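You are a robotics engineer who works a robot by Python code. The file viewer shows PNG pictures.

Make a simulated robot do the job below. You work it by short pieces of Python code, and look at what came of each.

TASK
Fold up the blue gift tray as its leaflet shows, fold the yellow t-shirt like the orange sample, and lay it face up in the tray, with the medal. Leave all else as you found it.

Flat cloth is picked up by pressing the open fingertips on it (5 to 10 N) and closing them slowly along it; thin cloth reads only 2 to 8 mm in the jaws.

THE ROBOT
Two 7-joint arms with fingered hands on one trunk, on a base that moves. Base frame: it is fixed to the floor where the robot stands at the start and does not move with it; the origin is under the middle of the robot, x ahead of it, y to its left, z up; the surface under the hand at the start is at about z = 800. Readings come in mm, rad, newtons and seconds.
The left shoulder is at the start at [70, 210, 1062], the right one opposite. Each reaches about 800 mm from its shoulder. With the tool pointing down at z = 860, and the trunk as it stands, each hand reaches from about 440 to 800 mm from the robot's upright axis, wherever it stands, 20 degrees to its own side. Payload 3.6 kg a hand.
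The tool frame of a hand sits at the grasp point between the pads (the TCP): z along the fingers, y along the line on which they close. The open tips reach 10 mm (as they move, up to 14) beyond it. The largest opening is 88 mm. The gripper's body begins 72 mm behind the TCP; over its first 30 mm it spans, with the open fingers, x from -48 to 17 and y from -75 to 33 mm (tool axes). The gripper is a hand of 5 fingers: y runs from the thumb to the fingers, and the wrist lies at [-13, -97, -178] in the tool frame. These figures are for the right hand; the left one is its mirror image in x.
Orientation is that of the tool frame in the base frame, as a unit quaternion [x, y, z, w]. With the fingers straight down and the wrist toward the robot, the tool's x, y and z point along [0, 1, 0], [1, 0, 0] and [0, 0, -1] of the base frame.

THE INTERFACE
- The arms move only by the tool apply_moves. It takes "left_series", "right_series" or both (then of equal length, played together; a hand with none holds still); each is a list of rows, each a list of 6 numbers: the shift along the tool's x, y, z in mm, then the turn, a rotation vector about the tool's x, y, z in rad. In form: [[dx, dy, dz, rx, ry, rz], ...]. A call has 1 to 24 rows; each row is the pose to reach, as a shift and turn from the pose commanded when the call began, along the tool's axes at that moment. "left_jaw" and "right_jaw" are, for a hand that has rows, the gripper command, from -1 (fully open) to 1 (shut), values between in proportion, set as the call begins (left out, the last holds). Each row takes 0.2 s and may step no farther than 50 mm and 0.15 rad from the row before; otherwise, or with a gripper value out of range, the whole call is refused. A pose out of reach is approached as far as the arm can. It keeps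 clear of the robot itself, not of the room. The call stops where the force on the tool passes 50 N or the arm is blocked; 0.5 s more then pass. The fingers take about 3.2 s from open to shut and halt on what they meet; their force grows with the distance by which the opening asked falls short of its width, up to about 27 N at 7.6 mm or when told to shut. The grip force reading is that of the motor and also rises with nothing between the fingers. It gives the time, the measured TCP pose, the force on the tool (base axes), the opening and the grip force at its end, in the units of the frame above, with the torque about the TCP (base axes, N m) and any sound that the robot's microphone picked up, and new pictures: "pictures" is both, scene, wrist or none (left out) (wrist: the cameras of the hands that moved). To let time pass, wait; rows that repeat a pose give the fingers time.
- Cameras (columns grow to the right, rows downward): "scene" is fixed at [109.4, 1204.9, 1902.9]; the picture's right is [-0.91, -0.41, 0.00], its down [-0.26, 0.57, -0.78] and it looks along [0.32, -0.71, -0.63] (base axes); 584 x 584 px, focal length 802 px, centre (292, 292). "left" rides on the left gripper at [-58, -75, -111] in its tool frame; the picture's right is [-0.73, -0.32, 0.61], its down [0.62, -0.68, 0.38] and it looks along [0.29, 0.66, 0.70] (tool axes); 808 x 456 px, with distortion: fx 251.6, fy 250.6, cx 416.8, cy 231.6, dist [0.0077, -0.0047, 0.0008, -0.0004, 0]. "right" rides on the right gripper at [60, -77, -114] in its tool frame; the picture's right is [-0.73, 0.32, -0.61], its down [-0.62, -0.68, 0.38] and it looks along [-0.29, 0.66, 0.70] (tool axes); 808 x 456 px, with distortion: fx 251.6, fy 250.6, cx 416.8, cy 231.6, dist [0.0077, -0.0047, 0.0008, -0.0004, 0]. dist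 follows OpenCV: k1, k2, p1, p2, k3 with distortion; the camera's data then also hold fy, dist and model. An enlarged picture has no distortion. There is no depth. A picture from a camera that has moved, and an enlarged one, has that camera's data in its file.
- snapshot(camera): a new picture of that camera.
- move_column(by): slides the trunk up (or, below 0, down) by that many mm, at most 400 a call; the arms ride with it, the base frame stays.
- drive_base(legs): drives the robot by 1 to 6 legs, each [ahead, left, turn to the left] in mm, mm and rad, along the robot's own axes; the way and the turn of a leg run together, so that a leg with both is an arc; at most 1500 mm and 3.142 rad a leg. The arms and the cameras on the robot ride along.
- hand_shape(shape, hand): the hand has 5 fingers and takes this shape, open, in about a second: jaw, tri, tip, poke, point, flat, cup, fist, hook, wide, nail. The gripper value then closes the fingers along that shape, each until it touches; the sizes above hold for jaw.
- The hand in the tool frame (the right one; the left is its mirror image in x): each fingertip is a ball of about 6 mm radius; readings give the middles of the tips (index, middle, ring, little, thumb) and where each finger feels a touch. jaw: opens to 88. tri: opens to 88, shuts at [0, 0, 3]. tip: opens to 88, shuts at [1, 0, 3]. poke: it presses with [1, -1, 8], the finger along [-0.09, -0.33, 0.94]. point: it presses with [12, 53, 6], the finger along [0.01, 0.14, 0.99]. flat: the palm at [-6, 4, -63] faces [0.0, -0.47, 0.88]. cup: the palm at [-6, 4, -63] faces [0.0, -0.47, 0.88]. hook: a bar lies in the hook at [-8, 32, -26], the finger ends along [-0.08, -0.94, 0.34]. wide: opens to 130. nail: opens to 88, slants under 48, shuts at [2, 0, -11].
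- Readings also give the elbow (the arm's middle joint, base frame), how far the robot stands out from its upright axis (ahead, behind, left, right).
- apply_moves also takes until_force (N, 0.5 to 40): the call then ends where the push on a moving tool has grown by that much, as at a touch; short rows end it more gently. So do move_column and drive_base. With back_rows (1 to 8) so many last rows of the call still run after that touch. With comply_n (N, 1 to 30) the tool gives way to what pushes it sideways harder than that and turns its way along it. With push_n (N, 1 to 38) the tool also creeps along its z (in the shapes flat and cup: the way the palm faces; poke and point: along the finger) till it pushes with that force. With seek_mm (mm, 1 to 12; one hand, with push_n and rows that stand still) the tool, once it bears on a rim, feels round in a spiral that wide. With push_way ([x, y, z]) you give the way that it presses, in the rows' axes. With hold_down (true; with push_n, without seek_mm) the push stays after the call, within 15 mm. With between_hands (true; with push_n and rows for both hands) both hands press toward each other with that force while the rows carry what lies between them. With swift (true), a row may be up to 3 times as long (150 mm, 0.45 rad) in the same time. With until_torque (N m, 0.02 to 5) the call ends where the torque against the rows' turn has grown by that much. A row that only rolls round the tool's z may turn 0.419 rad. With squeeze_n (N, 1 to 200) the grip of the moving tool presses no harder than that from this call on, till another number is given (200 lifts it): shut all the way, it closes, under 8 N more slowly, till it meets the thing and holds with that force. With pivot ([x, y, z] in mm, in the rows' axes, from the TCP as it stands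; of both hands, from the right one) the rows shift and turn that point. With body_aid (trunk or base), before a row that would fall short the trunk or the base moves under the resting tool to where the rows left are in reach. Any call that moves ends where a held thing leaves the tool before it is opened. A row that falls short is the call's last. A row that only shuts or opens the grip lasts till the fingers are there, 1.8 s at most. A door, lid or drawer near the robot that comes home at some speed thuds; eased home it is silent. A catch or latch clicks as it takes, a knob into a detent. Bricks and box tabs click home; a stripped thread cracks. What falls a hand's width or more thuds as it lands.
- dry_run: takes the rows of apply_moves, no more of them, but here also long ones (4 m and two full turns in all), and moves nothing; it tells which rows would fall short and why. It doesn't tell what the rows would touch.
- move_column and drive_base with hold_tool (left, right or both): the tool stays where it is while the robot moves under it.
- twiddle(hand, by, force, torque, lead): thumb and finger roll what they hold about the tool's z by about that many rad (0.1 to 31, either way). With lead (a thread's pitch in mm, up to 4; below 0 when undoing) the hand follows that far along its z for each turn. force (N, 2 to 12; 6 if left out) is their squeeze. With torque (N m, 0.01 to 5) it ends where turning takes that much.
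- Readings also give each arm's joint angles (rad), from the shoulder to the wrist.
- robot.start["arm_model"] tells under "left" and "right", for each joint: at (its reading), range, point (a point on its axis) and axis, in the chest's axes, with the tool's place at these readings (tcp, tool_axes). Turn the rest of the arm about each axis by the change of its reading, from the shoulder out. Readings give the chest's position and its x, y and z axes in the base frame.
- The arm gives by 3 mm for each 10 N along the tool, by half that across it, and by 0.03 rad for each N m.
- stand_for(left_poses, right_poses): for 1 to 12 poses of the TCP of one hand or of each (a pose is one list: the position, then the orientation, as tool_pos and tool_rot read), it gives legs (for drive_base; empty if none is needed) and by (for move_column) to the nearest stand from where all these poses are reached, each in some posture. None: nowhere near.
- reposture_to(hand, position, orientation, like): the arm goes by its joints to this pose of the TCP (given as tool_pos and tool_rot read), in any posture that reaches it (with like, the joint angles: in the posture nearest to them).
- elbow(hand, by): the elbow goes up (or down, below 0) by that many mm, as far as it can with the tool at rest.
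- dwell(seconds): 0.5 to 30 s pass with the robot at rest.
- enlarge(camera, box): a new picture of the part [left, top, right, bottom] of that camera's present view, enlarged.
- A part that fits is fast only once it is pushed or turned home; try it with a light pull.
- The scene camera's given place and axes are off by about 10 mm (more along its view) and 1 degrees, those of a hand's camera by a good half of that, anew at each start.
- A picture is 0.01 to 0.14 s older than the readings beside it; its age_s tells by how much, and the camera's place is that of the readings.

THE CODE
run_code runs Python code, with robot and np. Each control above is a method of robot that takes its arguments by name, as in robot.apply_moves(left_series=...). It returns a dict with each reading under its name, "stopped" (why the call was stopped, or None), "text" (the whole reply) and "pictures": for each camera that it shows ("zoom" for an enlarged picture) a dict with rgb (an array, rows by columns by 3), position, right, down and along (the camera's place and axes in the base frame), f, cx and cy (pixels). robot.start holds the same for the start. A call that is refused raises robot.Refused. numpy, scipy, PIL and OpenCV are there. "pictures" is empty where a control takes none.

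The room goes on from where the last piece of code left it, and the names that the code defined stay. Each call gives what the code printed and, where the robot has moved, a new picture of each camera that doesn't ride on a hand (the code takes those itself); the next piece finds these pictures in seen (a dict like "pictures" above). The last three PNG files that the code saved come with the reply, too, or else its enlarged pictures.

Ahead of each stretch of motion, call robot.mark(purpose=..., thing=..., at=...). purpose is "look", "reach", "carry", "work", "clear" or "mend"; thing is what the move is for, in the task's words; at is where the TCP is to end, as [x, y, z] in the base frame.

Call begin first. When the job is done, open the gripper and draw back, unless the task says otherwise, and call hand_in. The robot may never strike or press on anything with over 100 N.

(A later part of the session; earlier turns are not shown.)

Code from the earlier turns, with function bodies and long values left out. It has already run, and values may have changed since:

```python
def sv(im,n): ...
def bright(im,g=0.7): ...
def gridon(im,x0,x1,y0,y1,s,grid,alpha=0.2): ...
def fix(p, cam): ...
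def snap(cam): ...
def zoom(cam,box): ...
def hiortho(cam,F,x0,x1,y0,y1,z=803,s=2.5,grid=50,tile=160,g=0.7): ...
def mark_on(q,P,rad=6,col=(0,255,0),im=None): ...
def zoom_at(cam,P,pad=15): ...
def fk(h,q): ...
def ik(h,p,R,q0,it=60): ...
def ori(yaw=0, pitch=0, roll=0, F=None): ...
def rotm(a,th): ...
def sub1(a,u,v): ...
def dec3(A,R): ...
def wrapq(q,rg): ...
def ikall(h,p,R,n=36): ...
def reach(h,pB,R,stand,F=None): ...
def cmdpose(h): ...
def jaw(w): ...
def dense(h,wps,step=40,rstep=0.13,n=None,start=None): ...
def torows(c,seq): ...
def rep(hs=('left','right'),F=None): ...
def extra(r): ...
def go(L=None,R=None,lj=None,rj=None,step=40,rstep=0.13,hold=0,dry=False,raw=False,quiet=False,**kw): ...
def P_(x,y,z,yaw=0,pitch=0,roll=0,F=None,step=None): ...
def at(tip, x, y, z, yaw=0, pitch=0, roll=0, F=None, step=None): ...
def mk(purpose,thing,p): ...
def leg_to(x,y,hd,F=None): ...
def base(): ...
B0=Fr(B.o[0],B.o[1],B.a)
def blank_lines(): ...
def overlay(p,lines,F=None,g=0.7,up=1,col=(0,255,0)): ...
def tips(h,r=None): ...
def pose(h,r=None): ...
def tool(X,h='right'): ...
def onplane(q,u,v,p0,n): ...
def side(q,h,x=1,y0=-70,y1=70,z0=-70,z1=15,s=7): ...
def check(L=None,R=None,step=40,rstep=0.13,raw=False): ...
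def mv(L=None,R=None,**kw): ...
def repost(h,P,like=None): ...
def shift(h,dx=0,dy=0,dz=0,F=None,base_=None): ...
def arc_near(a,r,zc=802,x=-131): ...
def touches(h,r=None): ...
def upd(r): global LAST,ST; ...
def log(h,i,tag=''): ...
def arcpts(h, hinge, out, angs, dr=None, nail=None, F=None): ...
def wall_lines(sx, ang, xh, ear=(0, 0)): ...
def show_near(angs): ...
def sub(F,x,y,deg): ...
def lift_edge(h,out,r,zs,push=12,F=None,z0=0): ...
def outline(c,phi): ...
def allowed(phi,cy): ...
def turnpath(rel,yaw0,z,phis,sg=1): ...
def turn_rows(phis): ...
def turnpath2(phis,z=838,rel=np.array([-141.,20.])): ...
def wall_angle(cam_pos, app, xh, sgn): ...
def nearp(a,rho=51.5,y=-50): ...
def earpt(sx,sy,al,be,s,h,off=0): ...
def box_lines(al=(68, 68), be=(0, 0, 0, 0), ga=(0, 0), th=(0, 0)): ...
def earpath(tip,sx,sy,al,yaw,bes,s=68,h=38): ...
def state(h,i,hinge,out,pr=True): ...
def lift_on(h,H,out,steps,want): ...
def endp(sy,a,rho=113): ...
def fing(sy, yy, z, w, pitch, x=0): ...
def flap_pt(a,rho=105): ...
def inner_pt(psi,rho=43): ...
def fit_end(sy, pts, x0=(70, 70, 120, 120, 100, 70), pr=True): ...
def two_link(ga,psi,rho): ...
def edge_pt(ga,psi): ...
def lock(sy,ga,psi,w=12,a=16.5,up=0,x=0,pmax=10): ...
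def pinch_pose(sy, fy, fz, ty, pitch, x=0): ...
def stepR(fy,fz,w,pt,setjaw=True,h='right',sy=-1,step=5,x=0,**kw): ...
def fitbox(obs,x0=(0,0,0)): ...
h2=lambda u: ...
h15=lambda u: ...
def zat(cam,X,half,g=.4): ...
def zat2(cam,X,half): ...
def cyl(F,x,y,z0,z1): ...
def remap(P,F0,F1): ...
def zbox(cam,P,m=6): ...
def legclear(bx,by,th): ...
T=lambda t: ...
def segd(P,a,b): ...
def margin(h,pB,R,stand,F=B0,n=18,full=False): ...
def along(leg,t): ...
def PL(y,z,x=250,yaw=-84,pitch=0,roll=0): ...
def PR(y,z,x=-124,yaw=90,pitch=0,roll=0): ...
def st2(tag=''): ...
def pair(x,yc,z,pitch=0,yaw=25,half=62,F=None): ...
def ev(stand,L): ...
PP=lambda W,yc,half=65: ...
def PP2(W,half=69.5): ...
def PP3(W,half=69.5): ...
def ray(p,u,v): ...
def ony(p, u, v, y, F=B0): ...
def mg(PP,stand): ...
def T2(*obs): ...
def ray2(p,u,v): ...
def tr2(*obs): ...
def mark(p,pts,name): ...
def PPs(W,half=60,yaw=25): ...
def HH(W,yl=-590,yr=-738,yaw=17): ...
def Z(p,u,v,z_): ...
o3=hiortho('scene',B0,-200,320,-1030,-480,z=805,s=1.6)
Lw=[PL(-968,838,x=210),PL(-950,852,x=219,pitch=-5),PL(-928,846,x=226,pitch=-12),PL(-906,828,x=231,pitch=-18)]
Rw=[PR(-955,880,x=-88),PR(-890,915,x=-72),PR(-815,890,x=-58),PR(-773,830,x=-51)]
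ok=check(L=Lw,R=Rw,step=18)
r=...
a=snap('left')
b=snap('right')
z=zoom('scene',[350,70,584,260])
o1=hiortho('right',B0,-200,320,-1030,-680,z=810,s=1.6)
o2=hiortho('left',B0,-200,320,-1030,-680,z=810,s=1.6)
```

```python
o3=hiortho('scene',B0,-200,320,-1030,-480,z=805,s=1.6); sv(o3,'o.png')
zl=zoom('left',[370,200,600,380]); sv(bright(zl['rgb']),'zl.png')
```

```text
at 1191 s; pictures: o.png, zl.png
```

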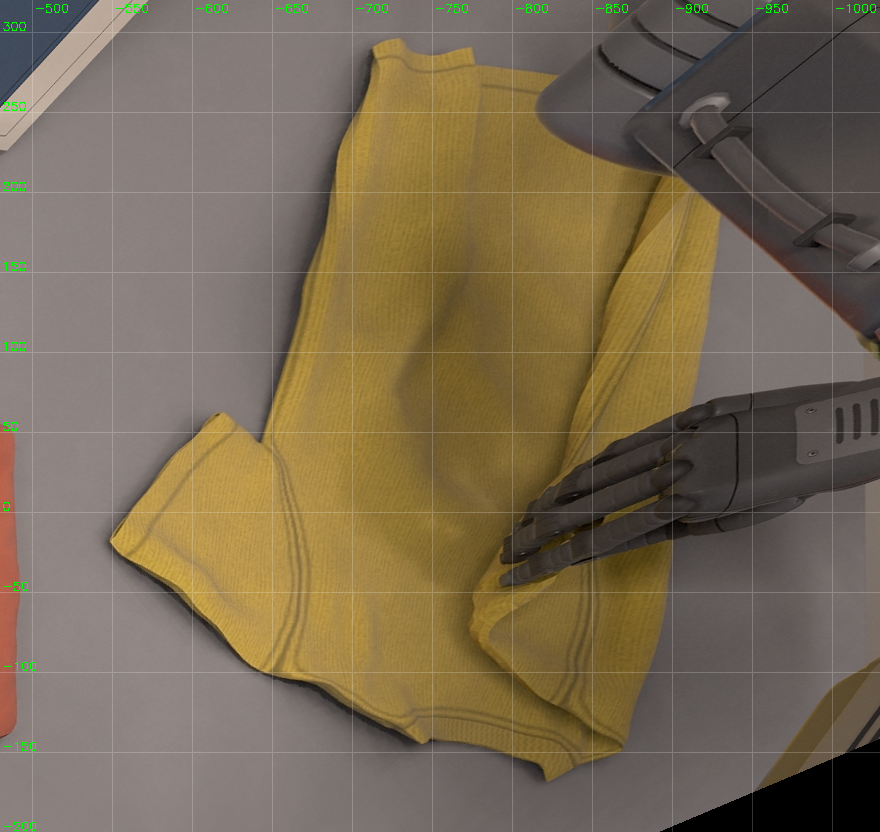

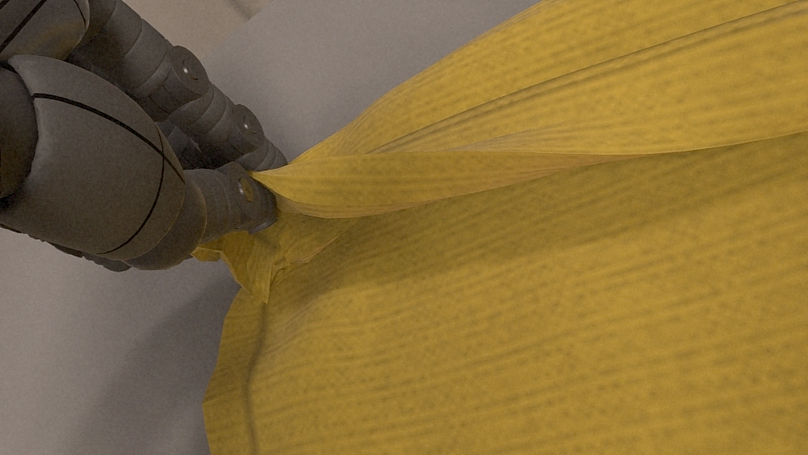

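```python
mk('mend','yellow t-shirt',PL(-888,832,x=232))
Lw=[PL(-940,842,x=226,pitch=-14),PL(-962,850,x=220,pitch=-14),PL(-940,888,x=224,pitch=-18),PL(-895,890,x=231,pitch=-28),PL(-868,868,x=235,pitch=-35)]
ok=check(L=Lw,step=16); print(ok)
if ok[0]:
    r=mv(L=Lw,step=16,quiet=True)
rep(F=B0)
a=snap('left'); sv(bright(a['rgb']),'hands.png')
o2=hiortho('left',B0,0,320,-1000,-700,z=808,s=1.6); o3=hiortho('scene',B0,0,320,-1000,-620,z=805,s=1.6)
sv(np.hstack([np.array(o2),np.array(o3)]),'o.png')
```

```text
(True, 'every row is in reach')
L tcp [ 235.2 -867.9  867.5] y [ 0.09 -0.82  0.57] z [ 0.06 -0.57 -0.82] F [-0.1  0.8  0.4] w 0.0 g 27.2 q [ 0.78  0.64 -0.91  1.15  2.15 -0.5  -1.3 ]
R tcp [ -51.4 -772.5  829.9] y [0. 1. 0.] z [-0.  0. -1.] F [ 1.2 -0.8 -0.5] w 0.0 g 27.3 q [ 1.37  0.26 -1.91  1.6   1.99 -0.82 -1.16]
at 1203 s; pictures: scene, hands.png, o.png
```

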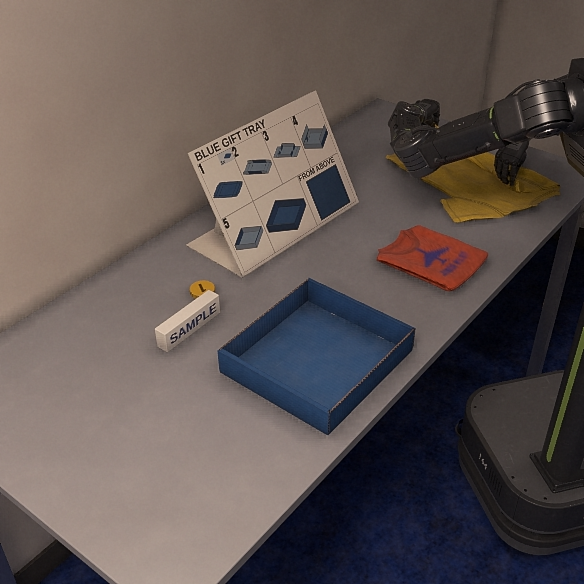

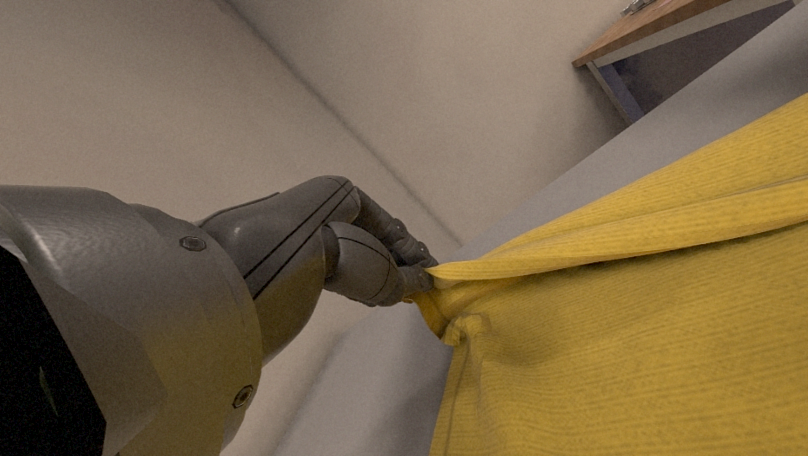

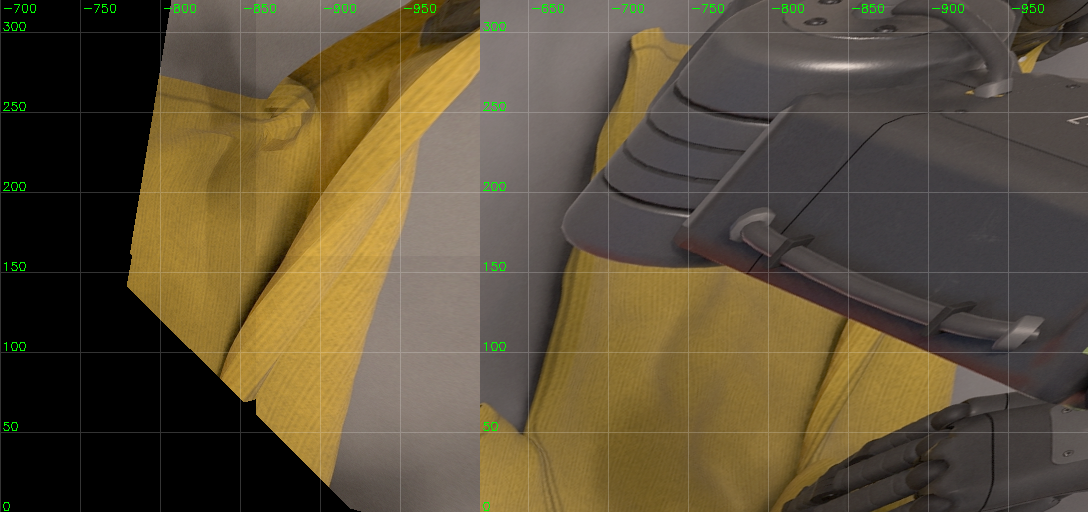

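```python
zl=zoom('left',[380,220,600,380]); sv(bright(zl['rgb']),'zl.png')
```

```text
at 1206 s; pictures: zl.png
```

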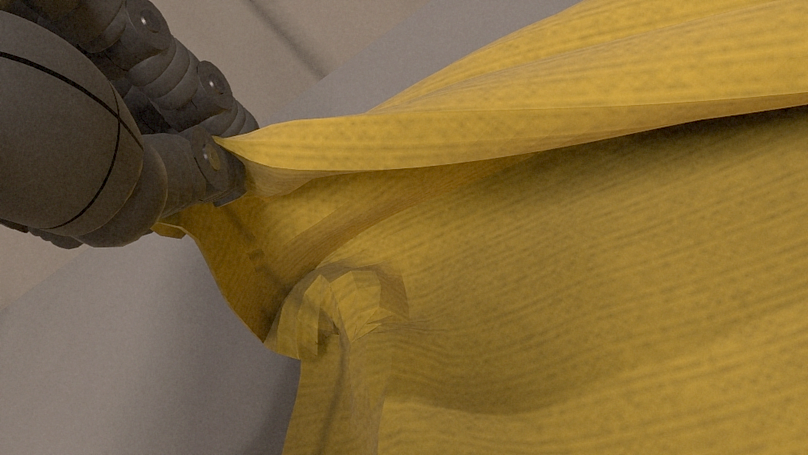

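```python
r=mv(L=[PL(-876,848,x=234,pitch=-35),PL(-874,829,x=234,pitch=-33)],step=10,quiet=True)
rep(F=B0)
a=snap('left'); sv(bright(a['rgb']),'hands.png')
o2=hiortho('left',B0,0,320,-1000,-700,z=812,s=1.6); sv(o2,'o.png')
```

```text
L tcp [ 233.  -874.5  829.5] y [ 0.09 -0.83  0.55] z [ 0.05 -0.55 -0.84] F [0.4 0.6 1.2] w 0.0 g 26.2 q [ 0.76  0.56 -0.9   1.01  2.19 -0.53 -1.42]
R tcp [ -51.4 -772.6  829.9] y [0. 1. 0.] z [-0.  0. -1.] F [ 0.7 -0.2 -0.7] w 0.0 g 27.1 q [ 1.37  0.26 -1.91  1.6   1.99 -0.82 -1.16]
at 1216 s; pictures: scene, hands.png, o.png
```

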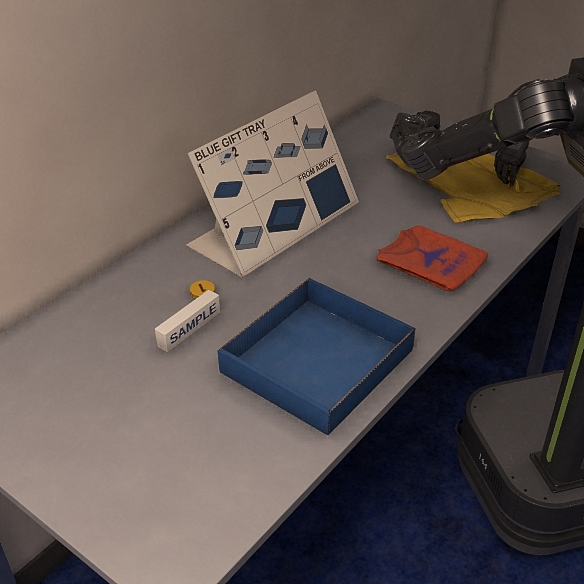

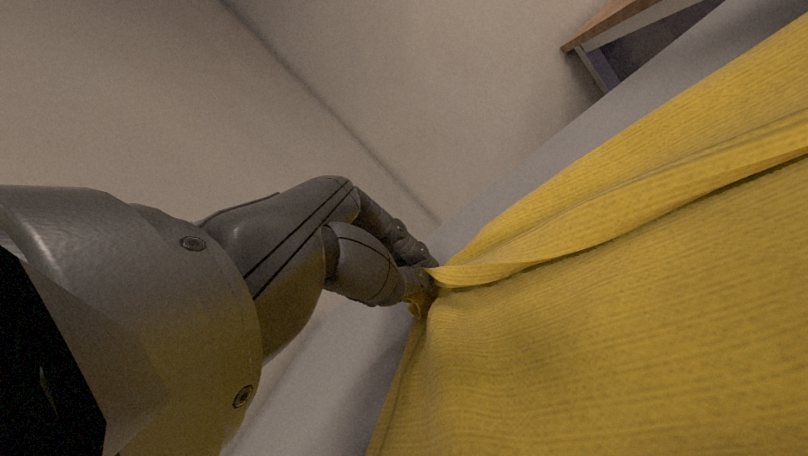

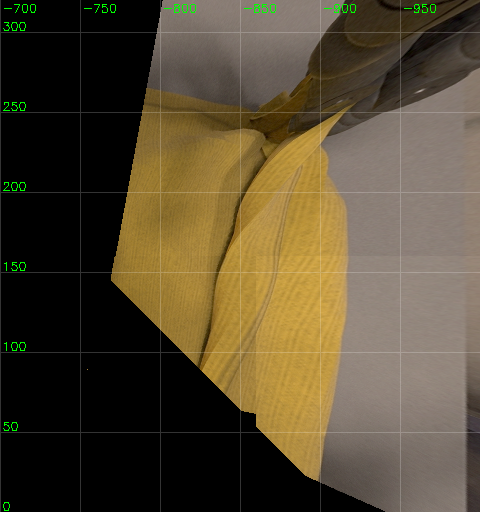

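```python
mk('clear','yellow t-shirt',PR(-570,865,x=-20))
Ls=[PL(-874+2.6*i,829+2.0*i,x=234,pitch=-33) for i in range(1,8)]+[PL(-850,865,x=236,pitch=-30)]
Rs=[PR(-773+2.8*i,829-0.3*i,x=-51) for i in range(1,8)]+[PR(-750,858,x=-50)]
go(L=Ls,R=Rs,raw=True,lj=jaw(44),rj=jaw(44),quiet=True)
mk('reach','yellow t-shirt',PR(-570,812,x=-15))
r=mv(L=[PL(-810,895,x=245,pitch=-15),PL(-728,880,x=255,yaw=-92)],R=[PR(-700,890,x=-42),PR(-575,870,x=-15,yaw=80)],step=32,quiet=True)
rep(F=B0)
a=snap('left'); b=snap('right'); sv(bright(np.vstack([a['rgb'],b['rgb']])),'hands.png')
z=zoom('scene',[350,70,584,260]); sv(bright(z['rgb']),'z0.png')
o1=hiortho('right',B0,-200,320,-950,-520,z=806,s=1.5); o2=hiortho('left',B0,-200,320,-950,-640,z=806,s=1.5)
sv(np.hstack([np.array(o1),np.array(o2)]),'o.png')
```

```text
L tcp [ 254.9 -727.8  880.6] y [-0.03 -1.    0.  ] z [-0.01 -0.   -1.  ] F [ 0.6  0.1 -0.2] w 44.5 g 0.1 q [ 1.19  0.92 -1.39  1.26  1.87 -0.9  -0.84]
R tcp [ -15.9 -575.4  871.3] y [0.17 0.99 0.  ] z [-0.  0. -1.] F [ 0.5 -0.4 -0.4] w 44.2 g 0.0 q [ 1.33 -0.2  -1.8   1.49  1.6  -0.76 -0.42]
at 1220 s; pictures: scene, hands.png, z0.png, o.png
```

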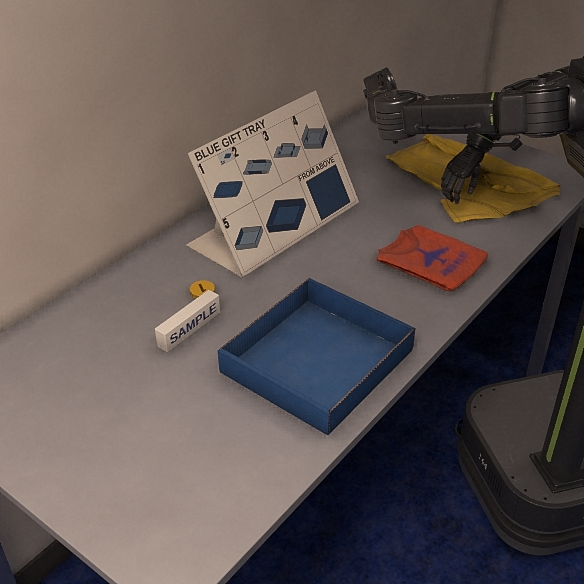

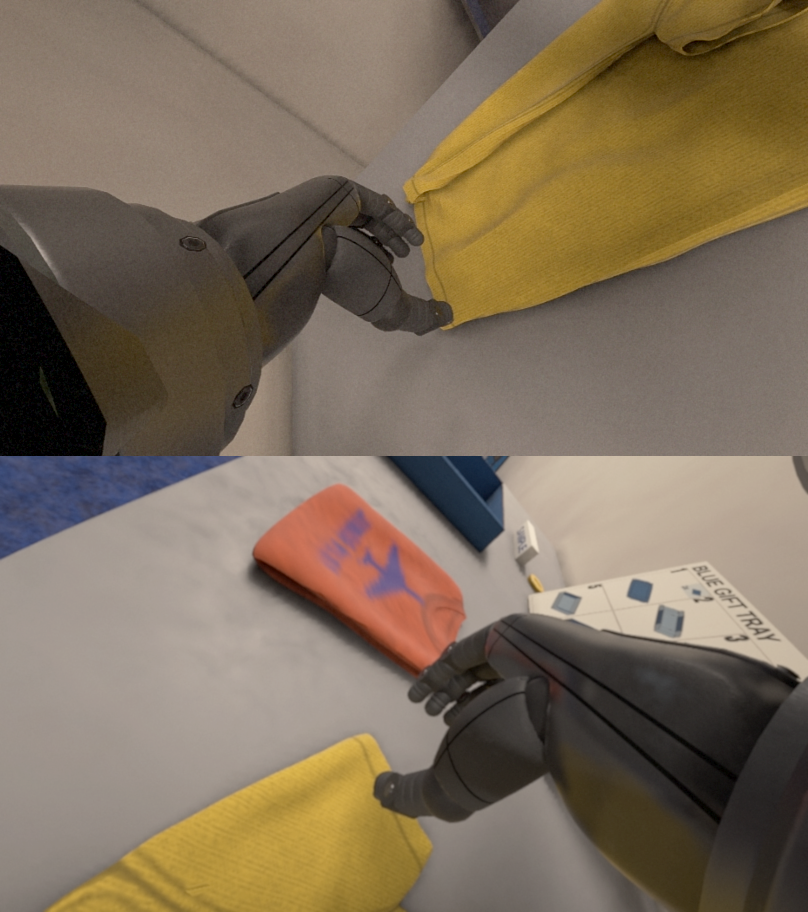

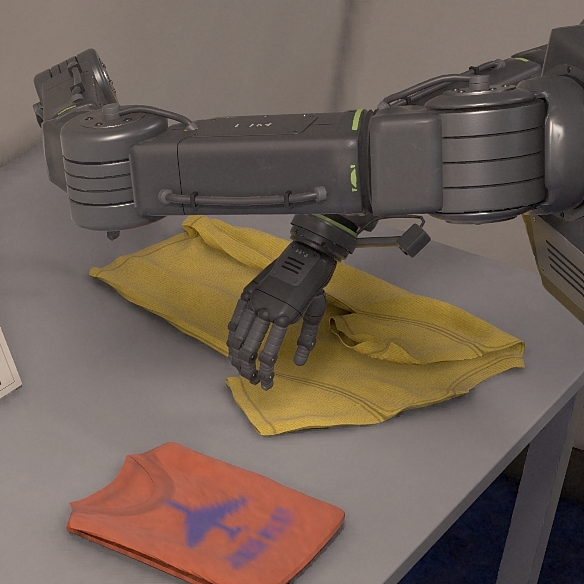

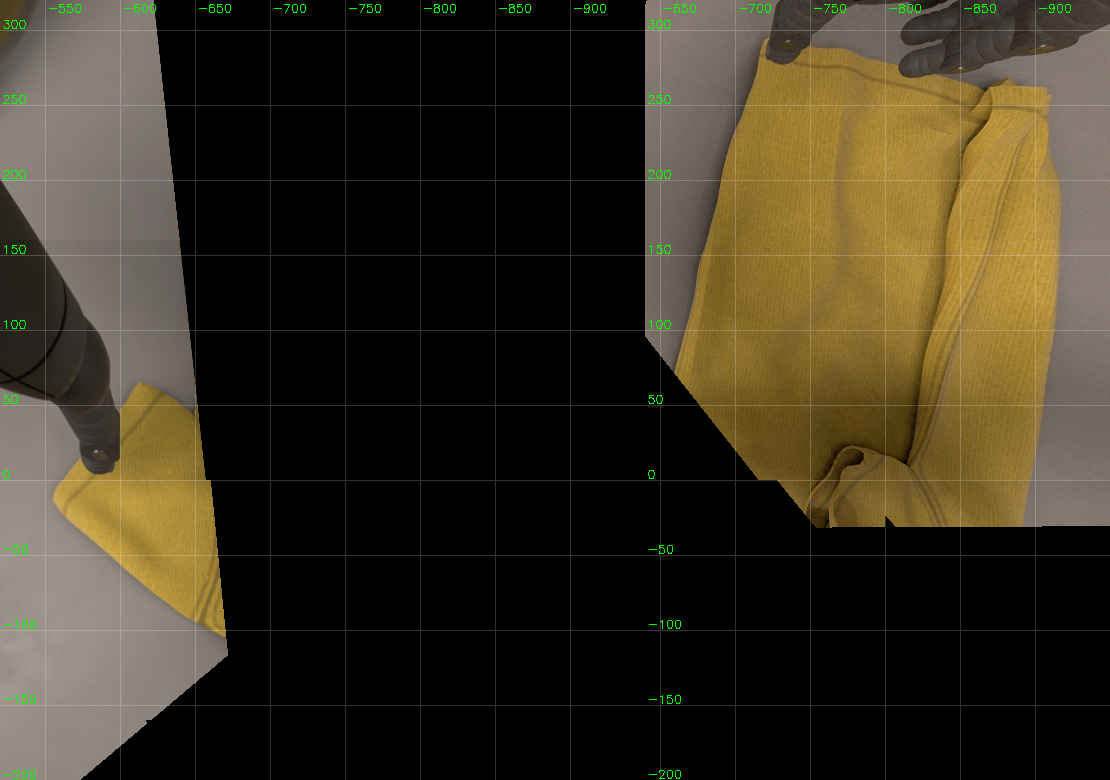

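```python
r=mv(L=[PL(-723,815,x=268,yaw=-92)],R=[PR(-572,815,x=-5,yaw=80)],step=25,quiet=True)
go(L=[pose('left')]*5,R=[pose('right')]*5,raw=True,push_n=7,quiet=True)
# keep the inner digits still while closing
pl=pose('left'); pr=pose('right')
dys=[min(20,20*(i+1)/8) for i in range(9)]
go(L=[(np.array(B0.w(np.array(B0.l(pl[0]))+[0,-d*0.4,0])),pl[1]) for d in dys],R=[(np.array(B0.w(np.array(B0.l(pr[0]))+[0,-d*0.6,0])),pr[1]) for d in dys],raw=True,push_n=7,lj=1,rj=1,quiet=True)
rep(F=B0)
mk('work','yellow t-shirt',PR(-825,838,x=-42))
r=mv(L=[PL(-715,828,x=273,yaw=-92),PL(-680,838,x=281,yaw=-90)],R=[PR(-586,824,x=-7,yaw=80),PR(-594,840,x=-8,yaw=80)],step=12,quiet=True)
rep(F=B0)
a=snap('left'); b=snap('right'); sv(bright(np.vstack([a['rgb'],b['rgb']])),'hands.png')
o2=hiortho('left',B0,-200,320,-950,-600,z=808,s=1.5); o3=hiortho('scene',B0,-200,320,-950,-520,z=808,s=1.5)
sv(np.hstack([np.array(o2),np.array(o3)]),'o.png')
```

```text
L tcp [ 268.6 -730.7  811. ] y [-0.03 -1.    0.  ] z [ 0.01 -0.   -1.  ] F [1.4 0.5 8.2] w 0.0 g 27.1 q [ 1.07  0.79 -1.35  1.    1.93 -0.84 -1.05]
R tcp [  -4.7 -583.1  811.1] y [0.17 0.99 0.  ] z [ 0.  0. -1.] F [-0.7 -0.8  7. ] w 0.0 g 27.1 q [ 1.06 -0.2  -1.7   1.31  1.44 -0.86 -0.61]
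L tcp [ 281.5 -679.8  837. ] y [-0. -1. -0.] z [-0.  0. -1.] F [ 0.   0.2 -0.1] w 0.0 g 26.6 q [ 1.08  0.94 -1.32  1.11  1.94 -0.9  -1.04]
R tcp [  -7.5 -595.   839.3] y [0.17 0.99 0.  ] z [ 0.  0. -1.] F [ 1.  -0.4 -1.1] w 0.0 g 27.0 q [ 1.07 -0.14 -1.62  1.42  1.4  -0.95 -0.56]
at 1228 s; pictures: scene, hands.png, o.png
```

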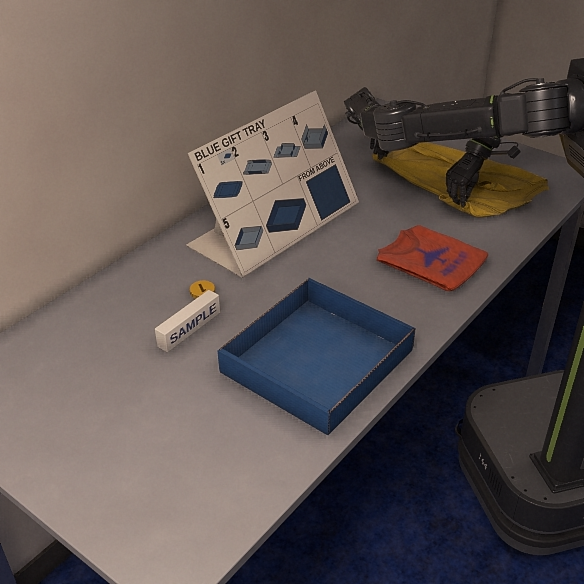

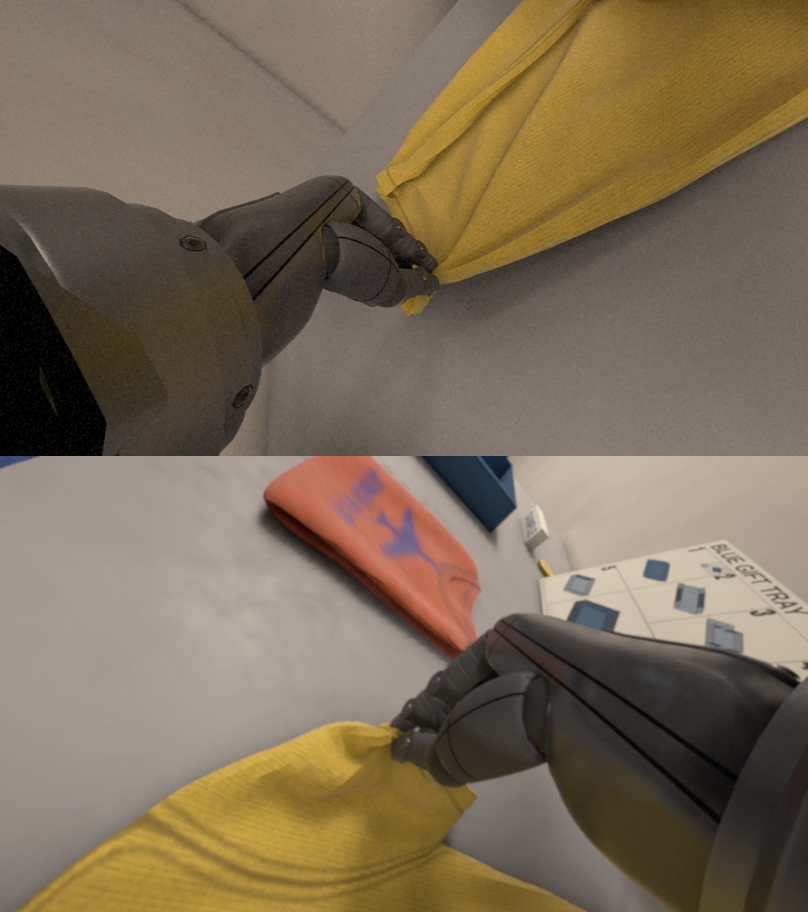

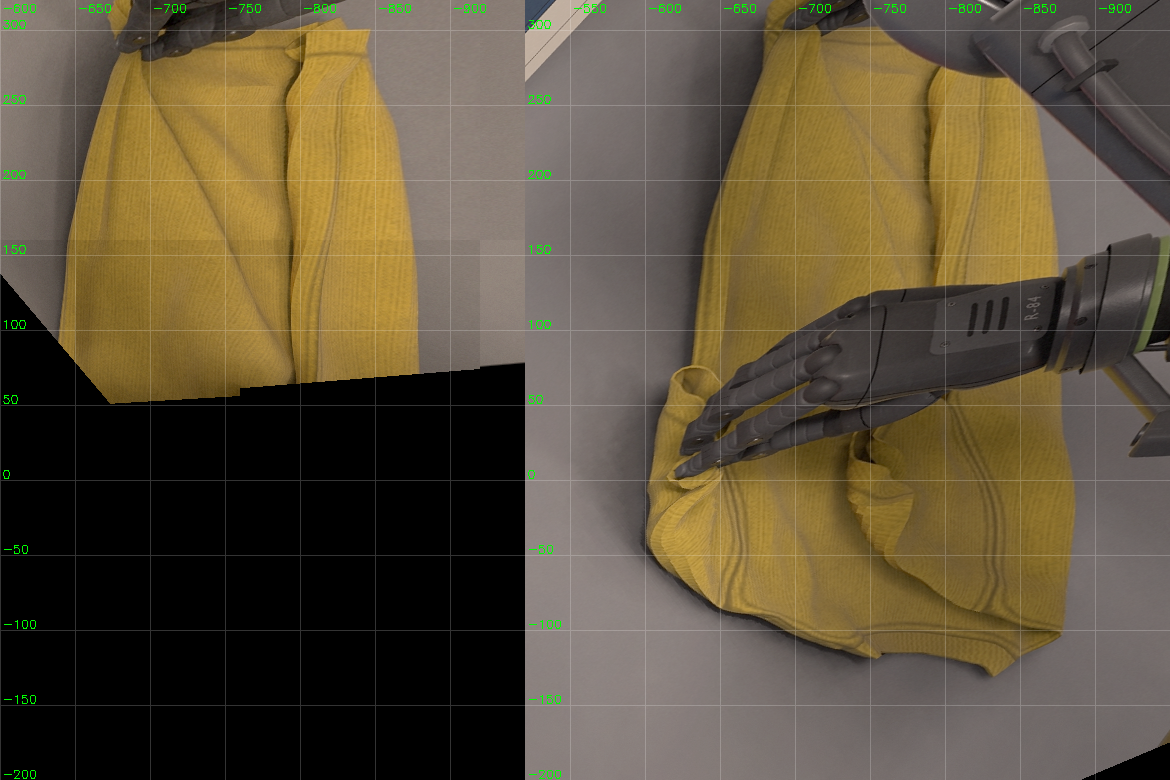

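```python
Lw=[PL(-690,878,x=281,yaw=-90),PL(-725,892,x=281,yaw=-90,pitch=4),PL(-762,872,x=281,yaw=-90,pitch=10),PL(-748,832,x=281,yaw=-90,pitch=12)]
Rw=[PR(-635,895,x=-9,yaw=84),PR(-700,915,x=-10,yaw=88,pitch=-6),PR(-768,890,x=-10,yaw=90,pitch=-14),PR(-797,842,x=-10,yaw=90,pitch=-20)]
ok=check(L=Lw,R=Rw,step=16); print(ok)
if ok[0]:
    r=mv(L=Lw,R=Rw,step=16,quiet=True)
rep(F=B0)
a=snap('left'); b=snap('right'); sv(bright(np.vstack([a['rgb'],b['rgb']])),'hands.png')
z=zoom('scene',[350,70,584,260]); sv(bright(z['rgb']),'z0.png')
o1=hiortho('right',B0,-200,330,-950,-640,z=815,s=1.5); o2=hiortho('left',B0,-200,330,-950,-640,z=815,s=1.5); o3=hiortho('scene',B0,-200,330,-950,-640,z=810,s=1.5)
sv(np.hstack([np.array(o1),np.array(o2),np.array(o3)]),'o.png')
```

```text
(True, 'every row is in reach')
L tcp [ 281.4 -747.6  832.1] y [ 0.   -0.98 -0.2 ] z [-0.    0.2  -0.98] F [0.5 0.1 0. ] w 0.0 g 26.8 q [ 1.22  0.66 -1.45  0.89  1.74 -1.   -0.83]
R tcp [ -10.6 -797.4  841.4] y [0.   0.94 0.34] z [-0.    0.34 -0.94] F [-0.3 -1.3 -2.7] w 0.0 g 26.6 q [ 0.98  0.25 -1.33  1.23  2.01 -1.25 -1.51]
at 1232 s; pictures: scene, hands.png, z0.png, o.png
```

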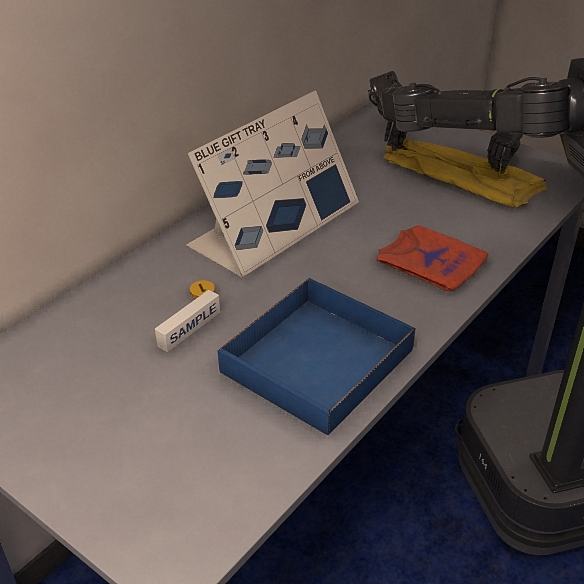

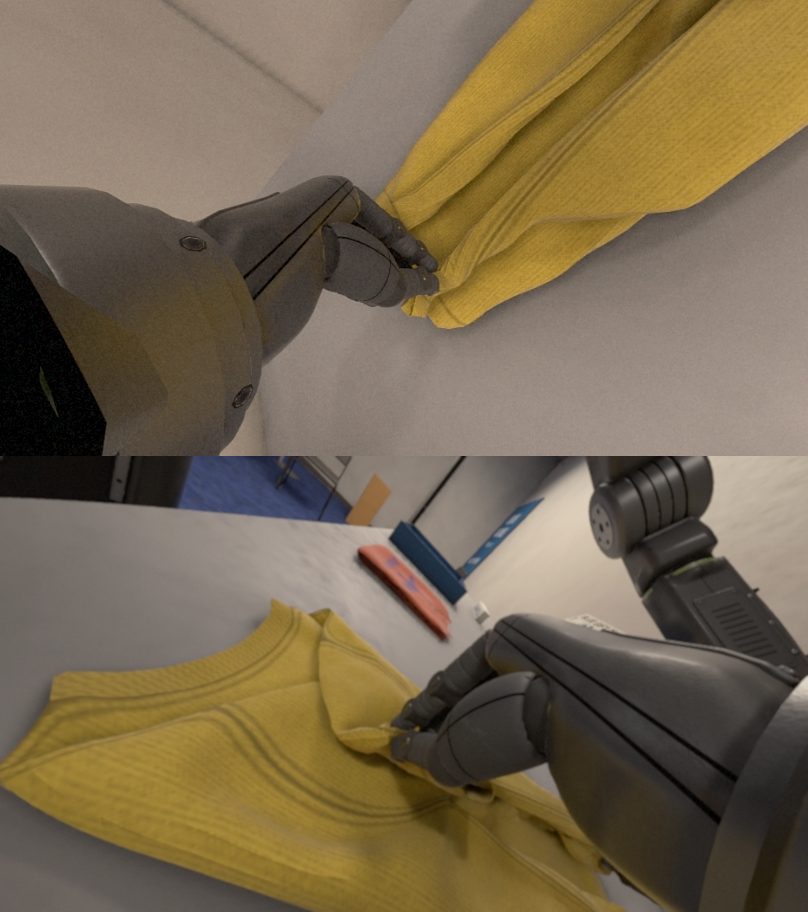

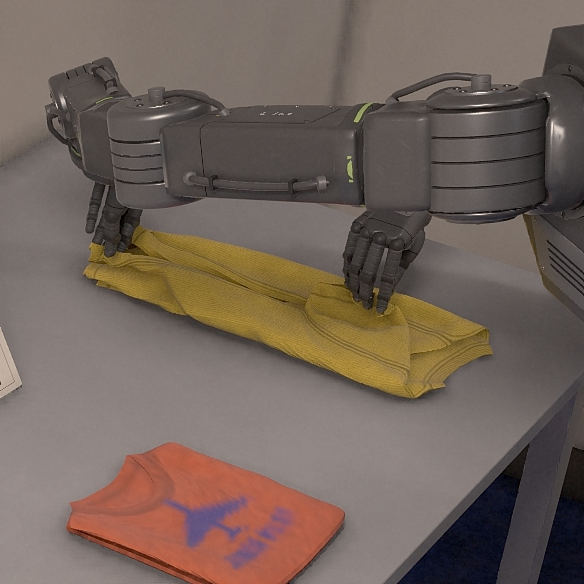

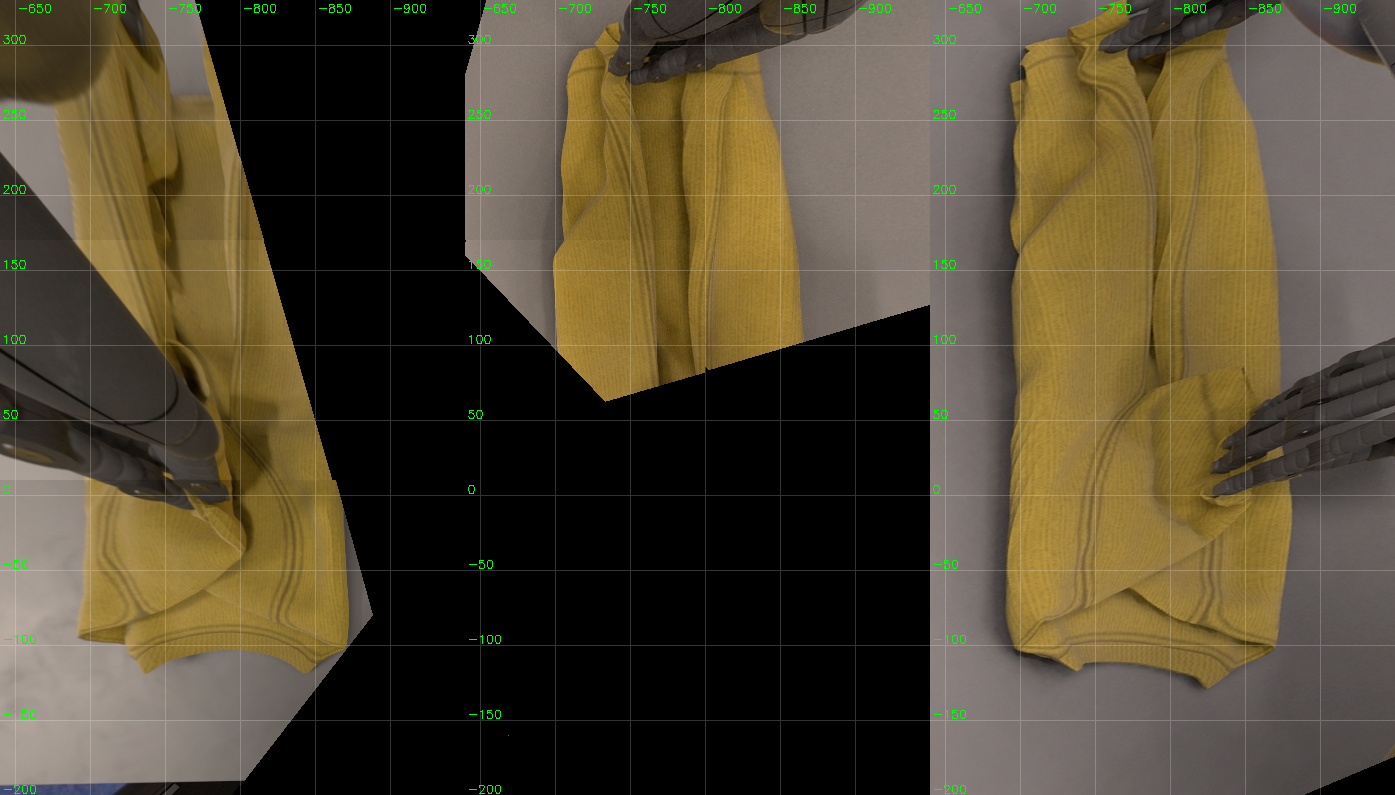

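```python
mk('clear','yellow t-shirt',PR(-830,890,x=40))
Ls=[PL(-748-2.4*i,831+0.2*i,x=281,yaw=-90,pitch=12) for i in range(1,8)]+[PL(-766,860,x=280,yaw=-90,pitch=10),PL(-760,885,x=272,yaw=-86,pitch=6)]
Rs=[PR(-797-3.0*i,841+0.8*i,x=-10,pitch=-20) for i in range(1,8)]+[PR(-822,868,x=-8,pitch=-18),PR(-826,892,x=2,pitch=-13)]
go(L=Ls,R=Rs,raw=True,lj=jaw(44),rj=jaw(44),quiet=True)
rep(F=B0)
z=zoom('scene',[350,70,584,260]); sv(bright(z['rgb']),'z0.png')
o1=hiortho('right',B0,-200,330,-950,-640,z=815,s=1.5); o2=hiortho('left',B0,-200,330,-950,-640,z=815,s=1.5); o3=hiortho('scene',B0,-200,330,-950,-640,z=810,s=1.5)
sv(np.hstack([np.array(o1),np.array(o2),np.array(o3)]),'o.png')
mid=(PL(-715,895,x=215,yaw=-52),PR(-850,895,x=120,yaw=62))
print('mid now',mg(mid,[-388,-603,-37,1191]))
for st in ([-420,-650,-10,1191],[-420,-650,-10,1150],[-400,-640,-14,1191],[-440,-665,-6,1150],[-405,-660,-15,1170]):
    print(st,round(legclear(*st[:3])),mg(mid,st),[[float(v) for v in mg(pair(x,-775,z_,pt,30,52),st)] for x,z_,pt in ((292,812,0),(292,812,-12),(100,960,0),(-73,845,0),(-88,815,0))])
```

```text
L tcp [ 271.2 -760.6  885.2] y [ 0.07 -0.99 -0.1 ] z [-0.01  0.1  -0.99] F [ 1.3  0.7 -0.1] w 43.9 g 0.0 q [ 1.26  0.78 -1.41  1.12  1.72 -0.96 -0.65]
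R tcp [   2.2 -825.6  891.6] y [0.   0.97 0.23] z [ 0.    0.23 -0.97] F [-0.  -1.1 -2.1] w 43.9 g 0.0 q [ 1.2   0.3  -1.47  1.29  2.1  -1.23 -1.43]
mid now [np.float64(0.68), np.float64(0.37)]
[-420, -650, -10, 1191] 34 [np.float64(0.73), np.float64(0.7)] [[-1.0, -1.0], [0.41, -1.0], [0.43, 0.66], [0.18, 0.2], [0.14, 0.22]]
[-420, -650, -10, 1150] 34 [np.float64(0.71), np.float64(0.65)] [[0.25, -1.0], [0.55, -1.0], [0.42, 0.64], [0.2, 0.12], [0.14, 0.13]]
[-400, -640, -14, 1191] 32 [np.float64(0.71), np.float64(0.69)] [[0.46, -1.0], [0.65, -1.0], [0.36, 0.67], [0.09, 0.19], [0.11, 0.21]]
[-440, -665, -6, 1150] 35 [np.float64(0.68), np.float64(0.66)] [[-1.0, -1.0], [0.22, -1.0], [0.48, 0.63], [0.26, 0.13], [0.24, 0.14]]
[-405, -660, -15, 1170] 21 [np.float64(0.71), np.float64(0.68)] [[0.58, -1.0], [0.75, -1.0], [0.37, 0.66], [0.09, 0.17], [0.05, 0.18]]
at 1234 s; pictures: scene, z0.png, o.png
```

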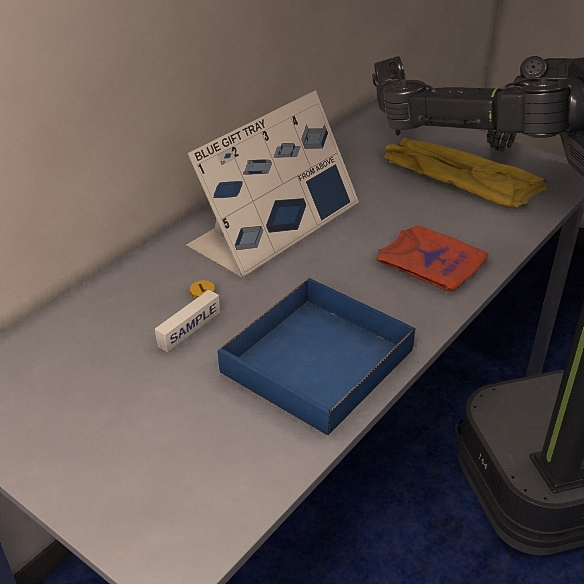

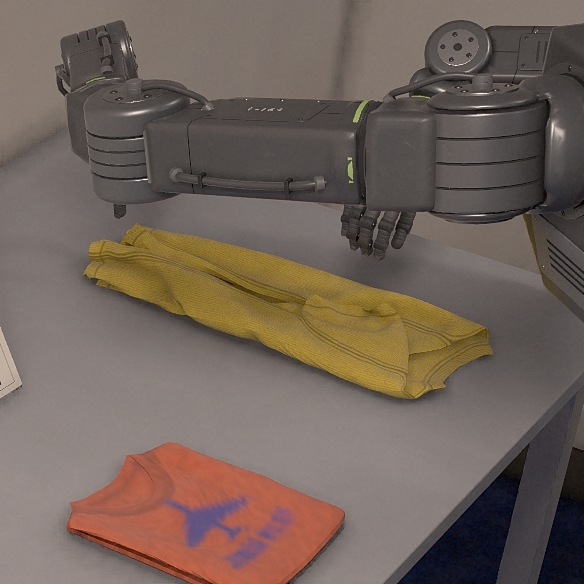

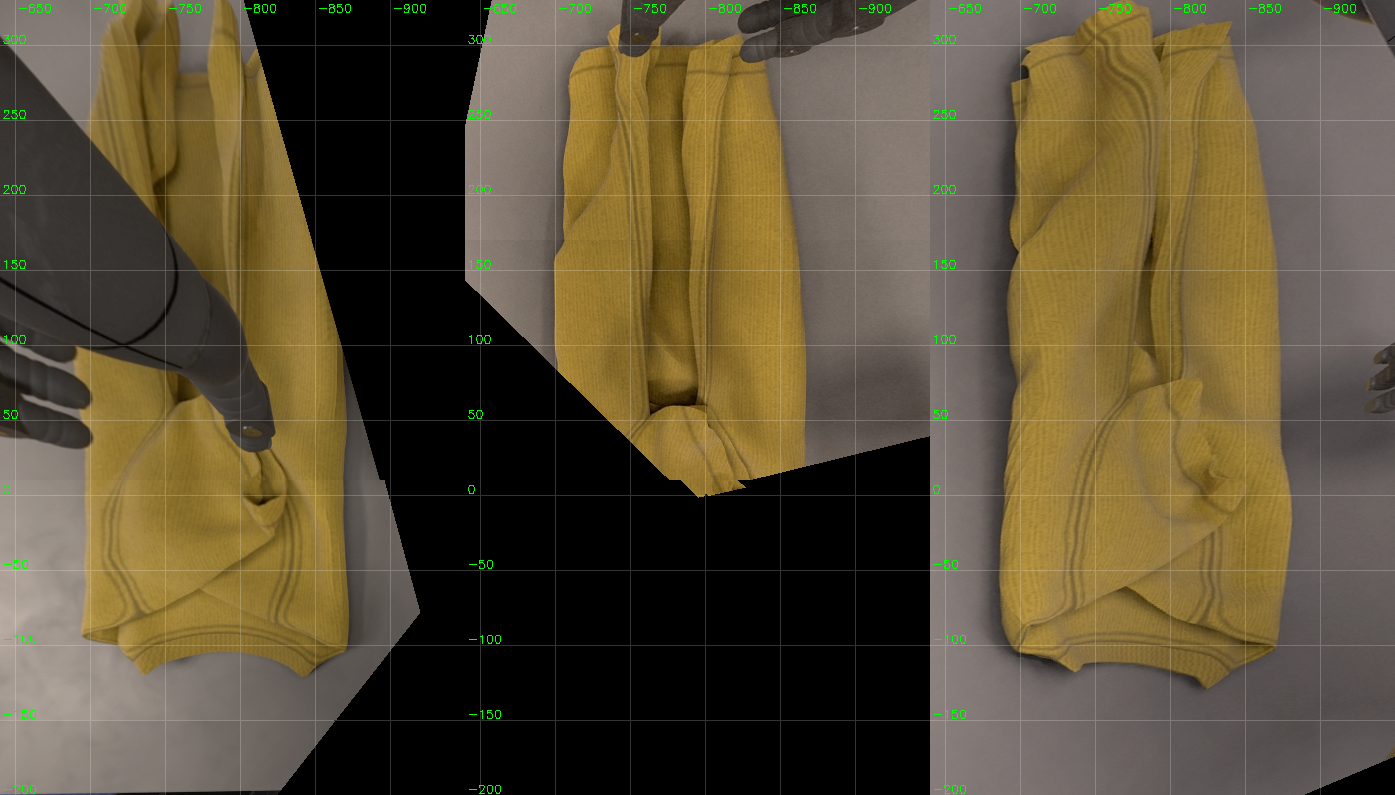

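```python
res=[]
for bx in (-370,-390,-410):
  for by in (-640,-665,-690):
    for hd in (0,-5,-10):
      lc=legclear(bx,by,hd)
      if lc<35: continue
      for cz in (1080,1130):
        m=mg(pair(288,-774,812,0,30,52),[bx,by,hd,cz])
        res.append((min(m),bx,by,hd,cz,round(lc),[float(v) for v in m]))
res.sort(reverse=True)
for r_ in res[:14]: print(r_)
```

```text
(np.float64(0.49), -390, -640, -5, 1080, 36, [0.49, 0.61])
(np.float64(0.44), -390, -640, -5, 1130, 36, [0.44, 0.53])
(np.float64(0.39), -370, -640, 0, 1080, 50, [0.39, 0.75])
(np.float64(0.34), -370, -640, 0, 1130, 50, [0.34, 0.78])
(np.float64(0.34), -410, -640, -5, 1080, 42, [0.34, 0.44])
(np.float64(0.28), -390, -640, 0, 1080, 50, [0.28, 0.73])
(np.float64(0.16), -410, -640, -5, 1130, 42, [0.16, 0.32])
(np.float64(0.15), -410, -640, -10, 1080, 37, [0.54, 0.15])
(np.float64(0.14), -390, -640, 0, 1130, 50, [0.14, 0.67])
(np.int64(-1), -410, -640, 0, 1130, 52, [-1.0, 0.51])
(np.int64(-1), -410, -640, 0, 1080, 52, [-1.0, 0.6])
(np.int64(-1), -410, -640, -10, 1130, 37, [0.44, -1.0])
at 1234 s; pictures: none, as the robot has not moved
```

```python
mk('reach','yellow t-shirt',pair(288,-774,812,0,30,52)[0])
print(legclear(-394,-632,-4))
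r=mv(L=[PL(-715,930,x=225,yaw=-56)],R=[PR(-850,930,x=120,yaw=62)],step=30,quiet=True)
r=robot.drive_base(legs=[leg_to(-394,-632,-4,B0)],hold_tool='both'); upd(r)
print(r['stopped'],B0.l(np.array(r['robot x, y, heading'][:2]+[0])),np.degrees(r['robot x, y, heading'][2]-B0.a),r['chest position'],r['text'][-30:])
rep(F=B0)
Lp,Rp=pair(270,-774,930,0,30,54)
ok=check(L=[Lp],R=[Rp]); print(ok)
if ok[0]:
    r=mv(L=[Lp],R=[Rp],step=30,quiet=True)
    r=robot.move_column(by=-65); upd(r)
rep(F=B0)
a=snap('left'); b=snap('right'); sv(bright(np.vstack([a['rgb'],b['rgb']])),'hands.png')
o1=hiortho('right',B0,130,330,-880,-660,z=815,s=2.5); o2=hiortho('left',B0,130,330,-880,-660,z=815,s=2.5)
sv(np.hstack([np.array(o1),np.array(o2)]),'o.png')
```

```text
47.25313729739855
None [-395.26216906 -634.76543741    0.        ] -3.0735964688942583 [23.4, -439.3, 1191.8] 0009], [0.0029, -0.0019, 1.0]]
L tcp [ 226.3 -705.9  929.2] y [ 0.58 -0.82  0.  ] z [ 0.  0. -1.] F [ 0.7  0.8 -0.2] w 43.9 g 0.1 q [ 1.36  0.24 -1.5   1.15  1.37 -0.86  0.  ]
R tcp [ 122.1 -842.8  929.9] y [0.46 0.89 0.  ] z [ 0. -0. -1.] F [ 1.5 -0.  -0.7] w 43.9 g 0.0 q [ 1.41  0.97 -1.61  1.7   1.78 -0.83 -0.55]
(True, 'every row is in reach')
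L tcp [ 270.5 -718.1  865.2] y [ 0.87 -0.5  -0.  ] z [-0. -0. -1.] F [0.6 0.9 0.7] w 43.9 g 0.0 q [ 1.41  0.09 -1.56  0.94  1.14 -0.88  0.51]
R tcp [ 270.9 -826.   865.6] y [0.87 0.5  0.  ] z [ 0.  0. -1.] F [ 1.   0.1 -0.5] w 43.9 g 0.1 q [ 1.47  0.57 -1.67  1.15  1.55 -0.75  0.  ]
at 1245 s; pictures: scene, hands.png, o.png
```

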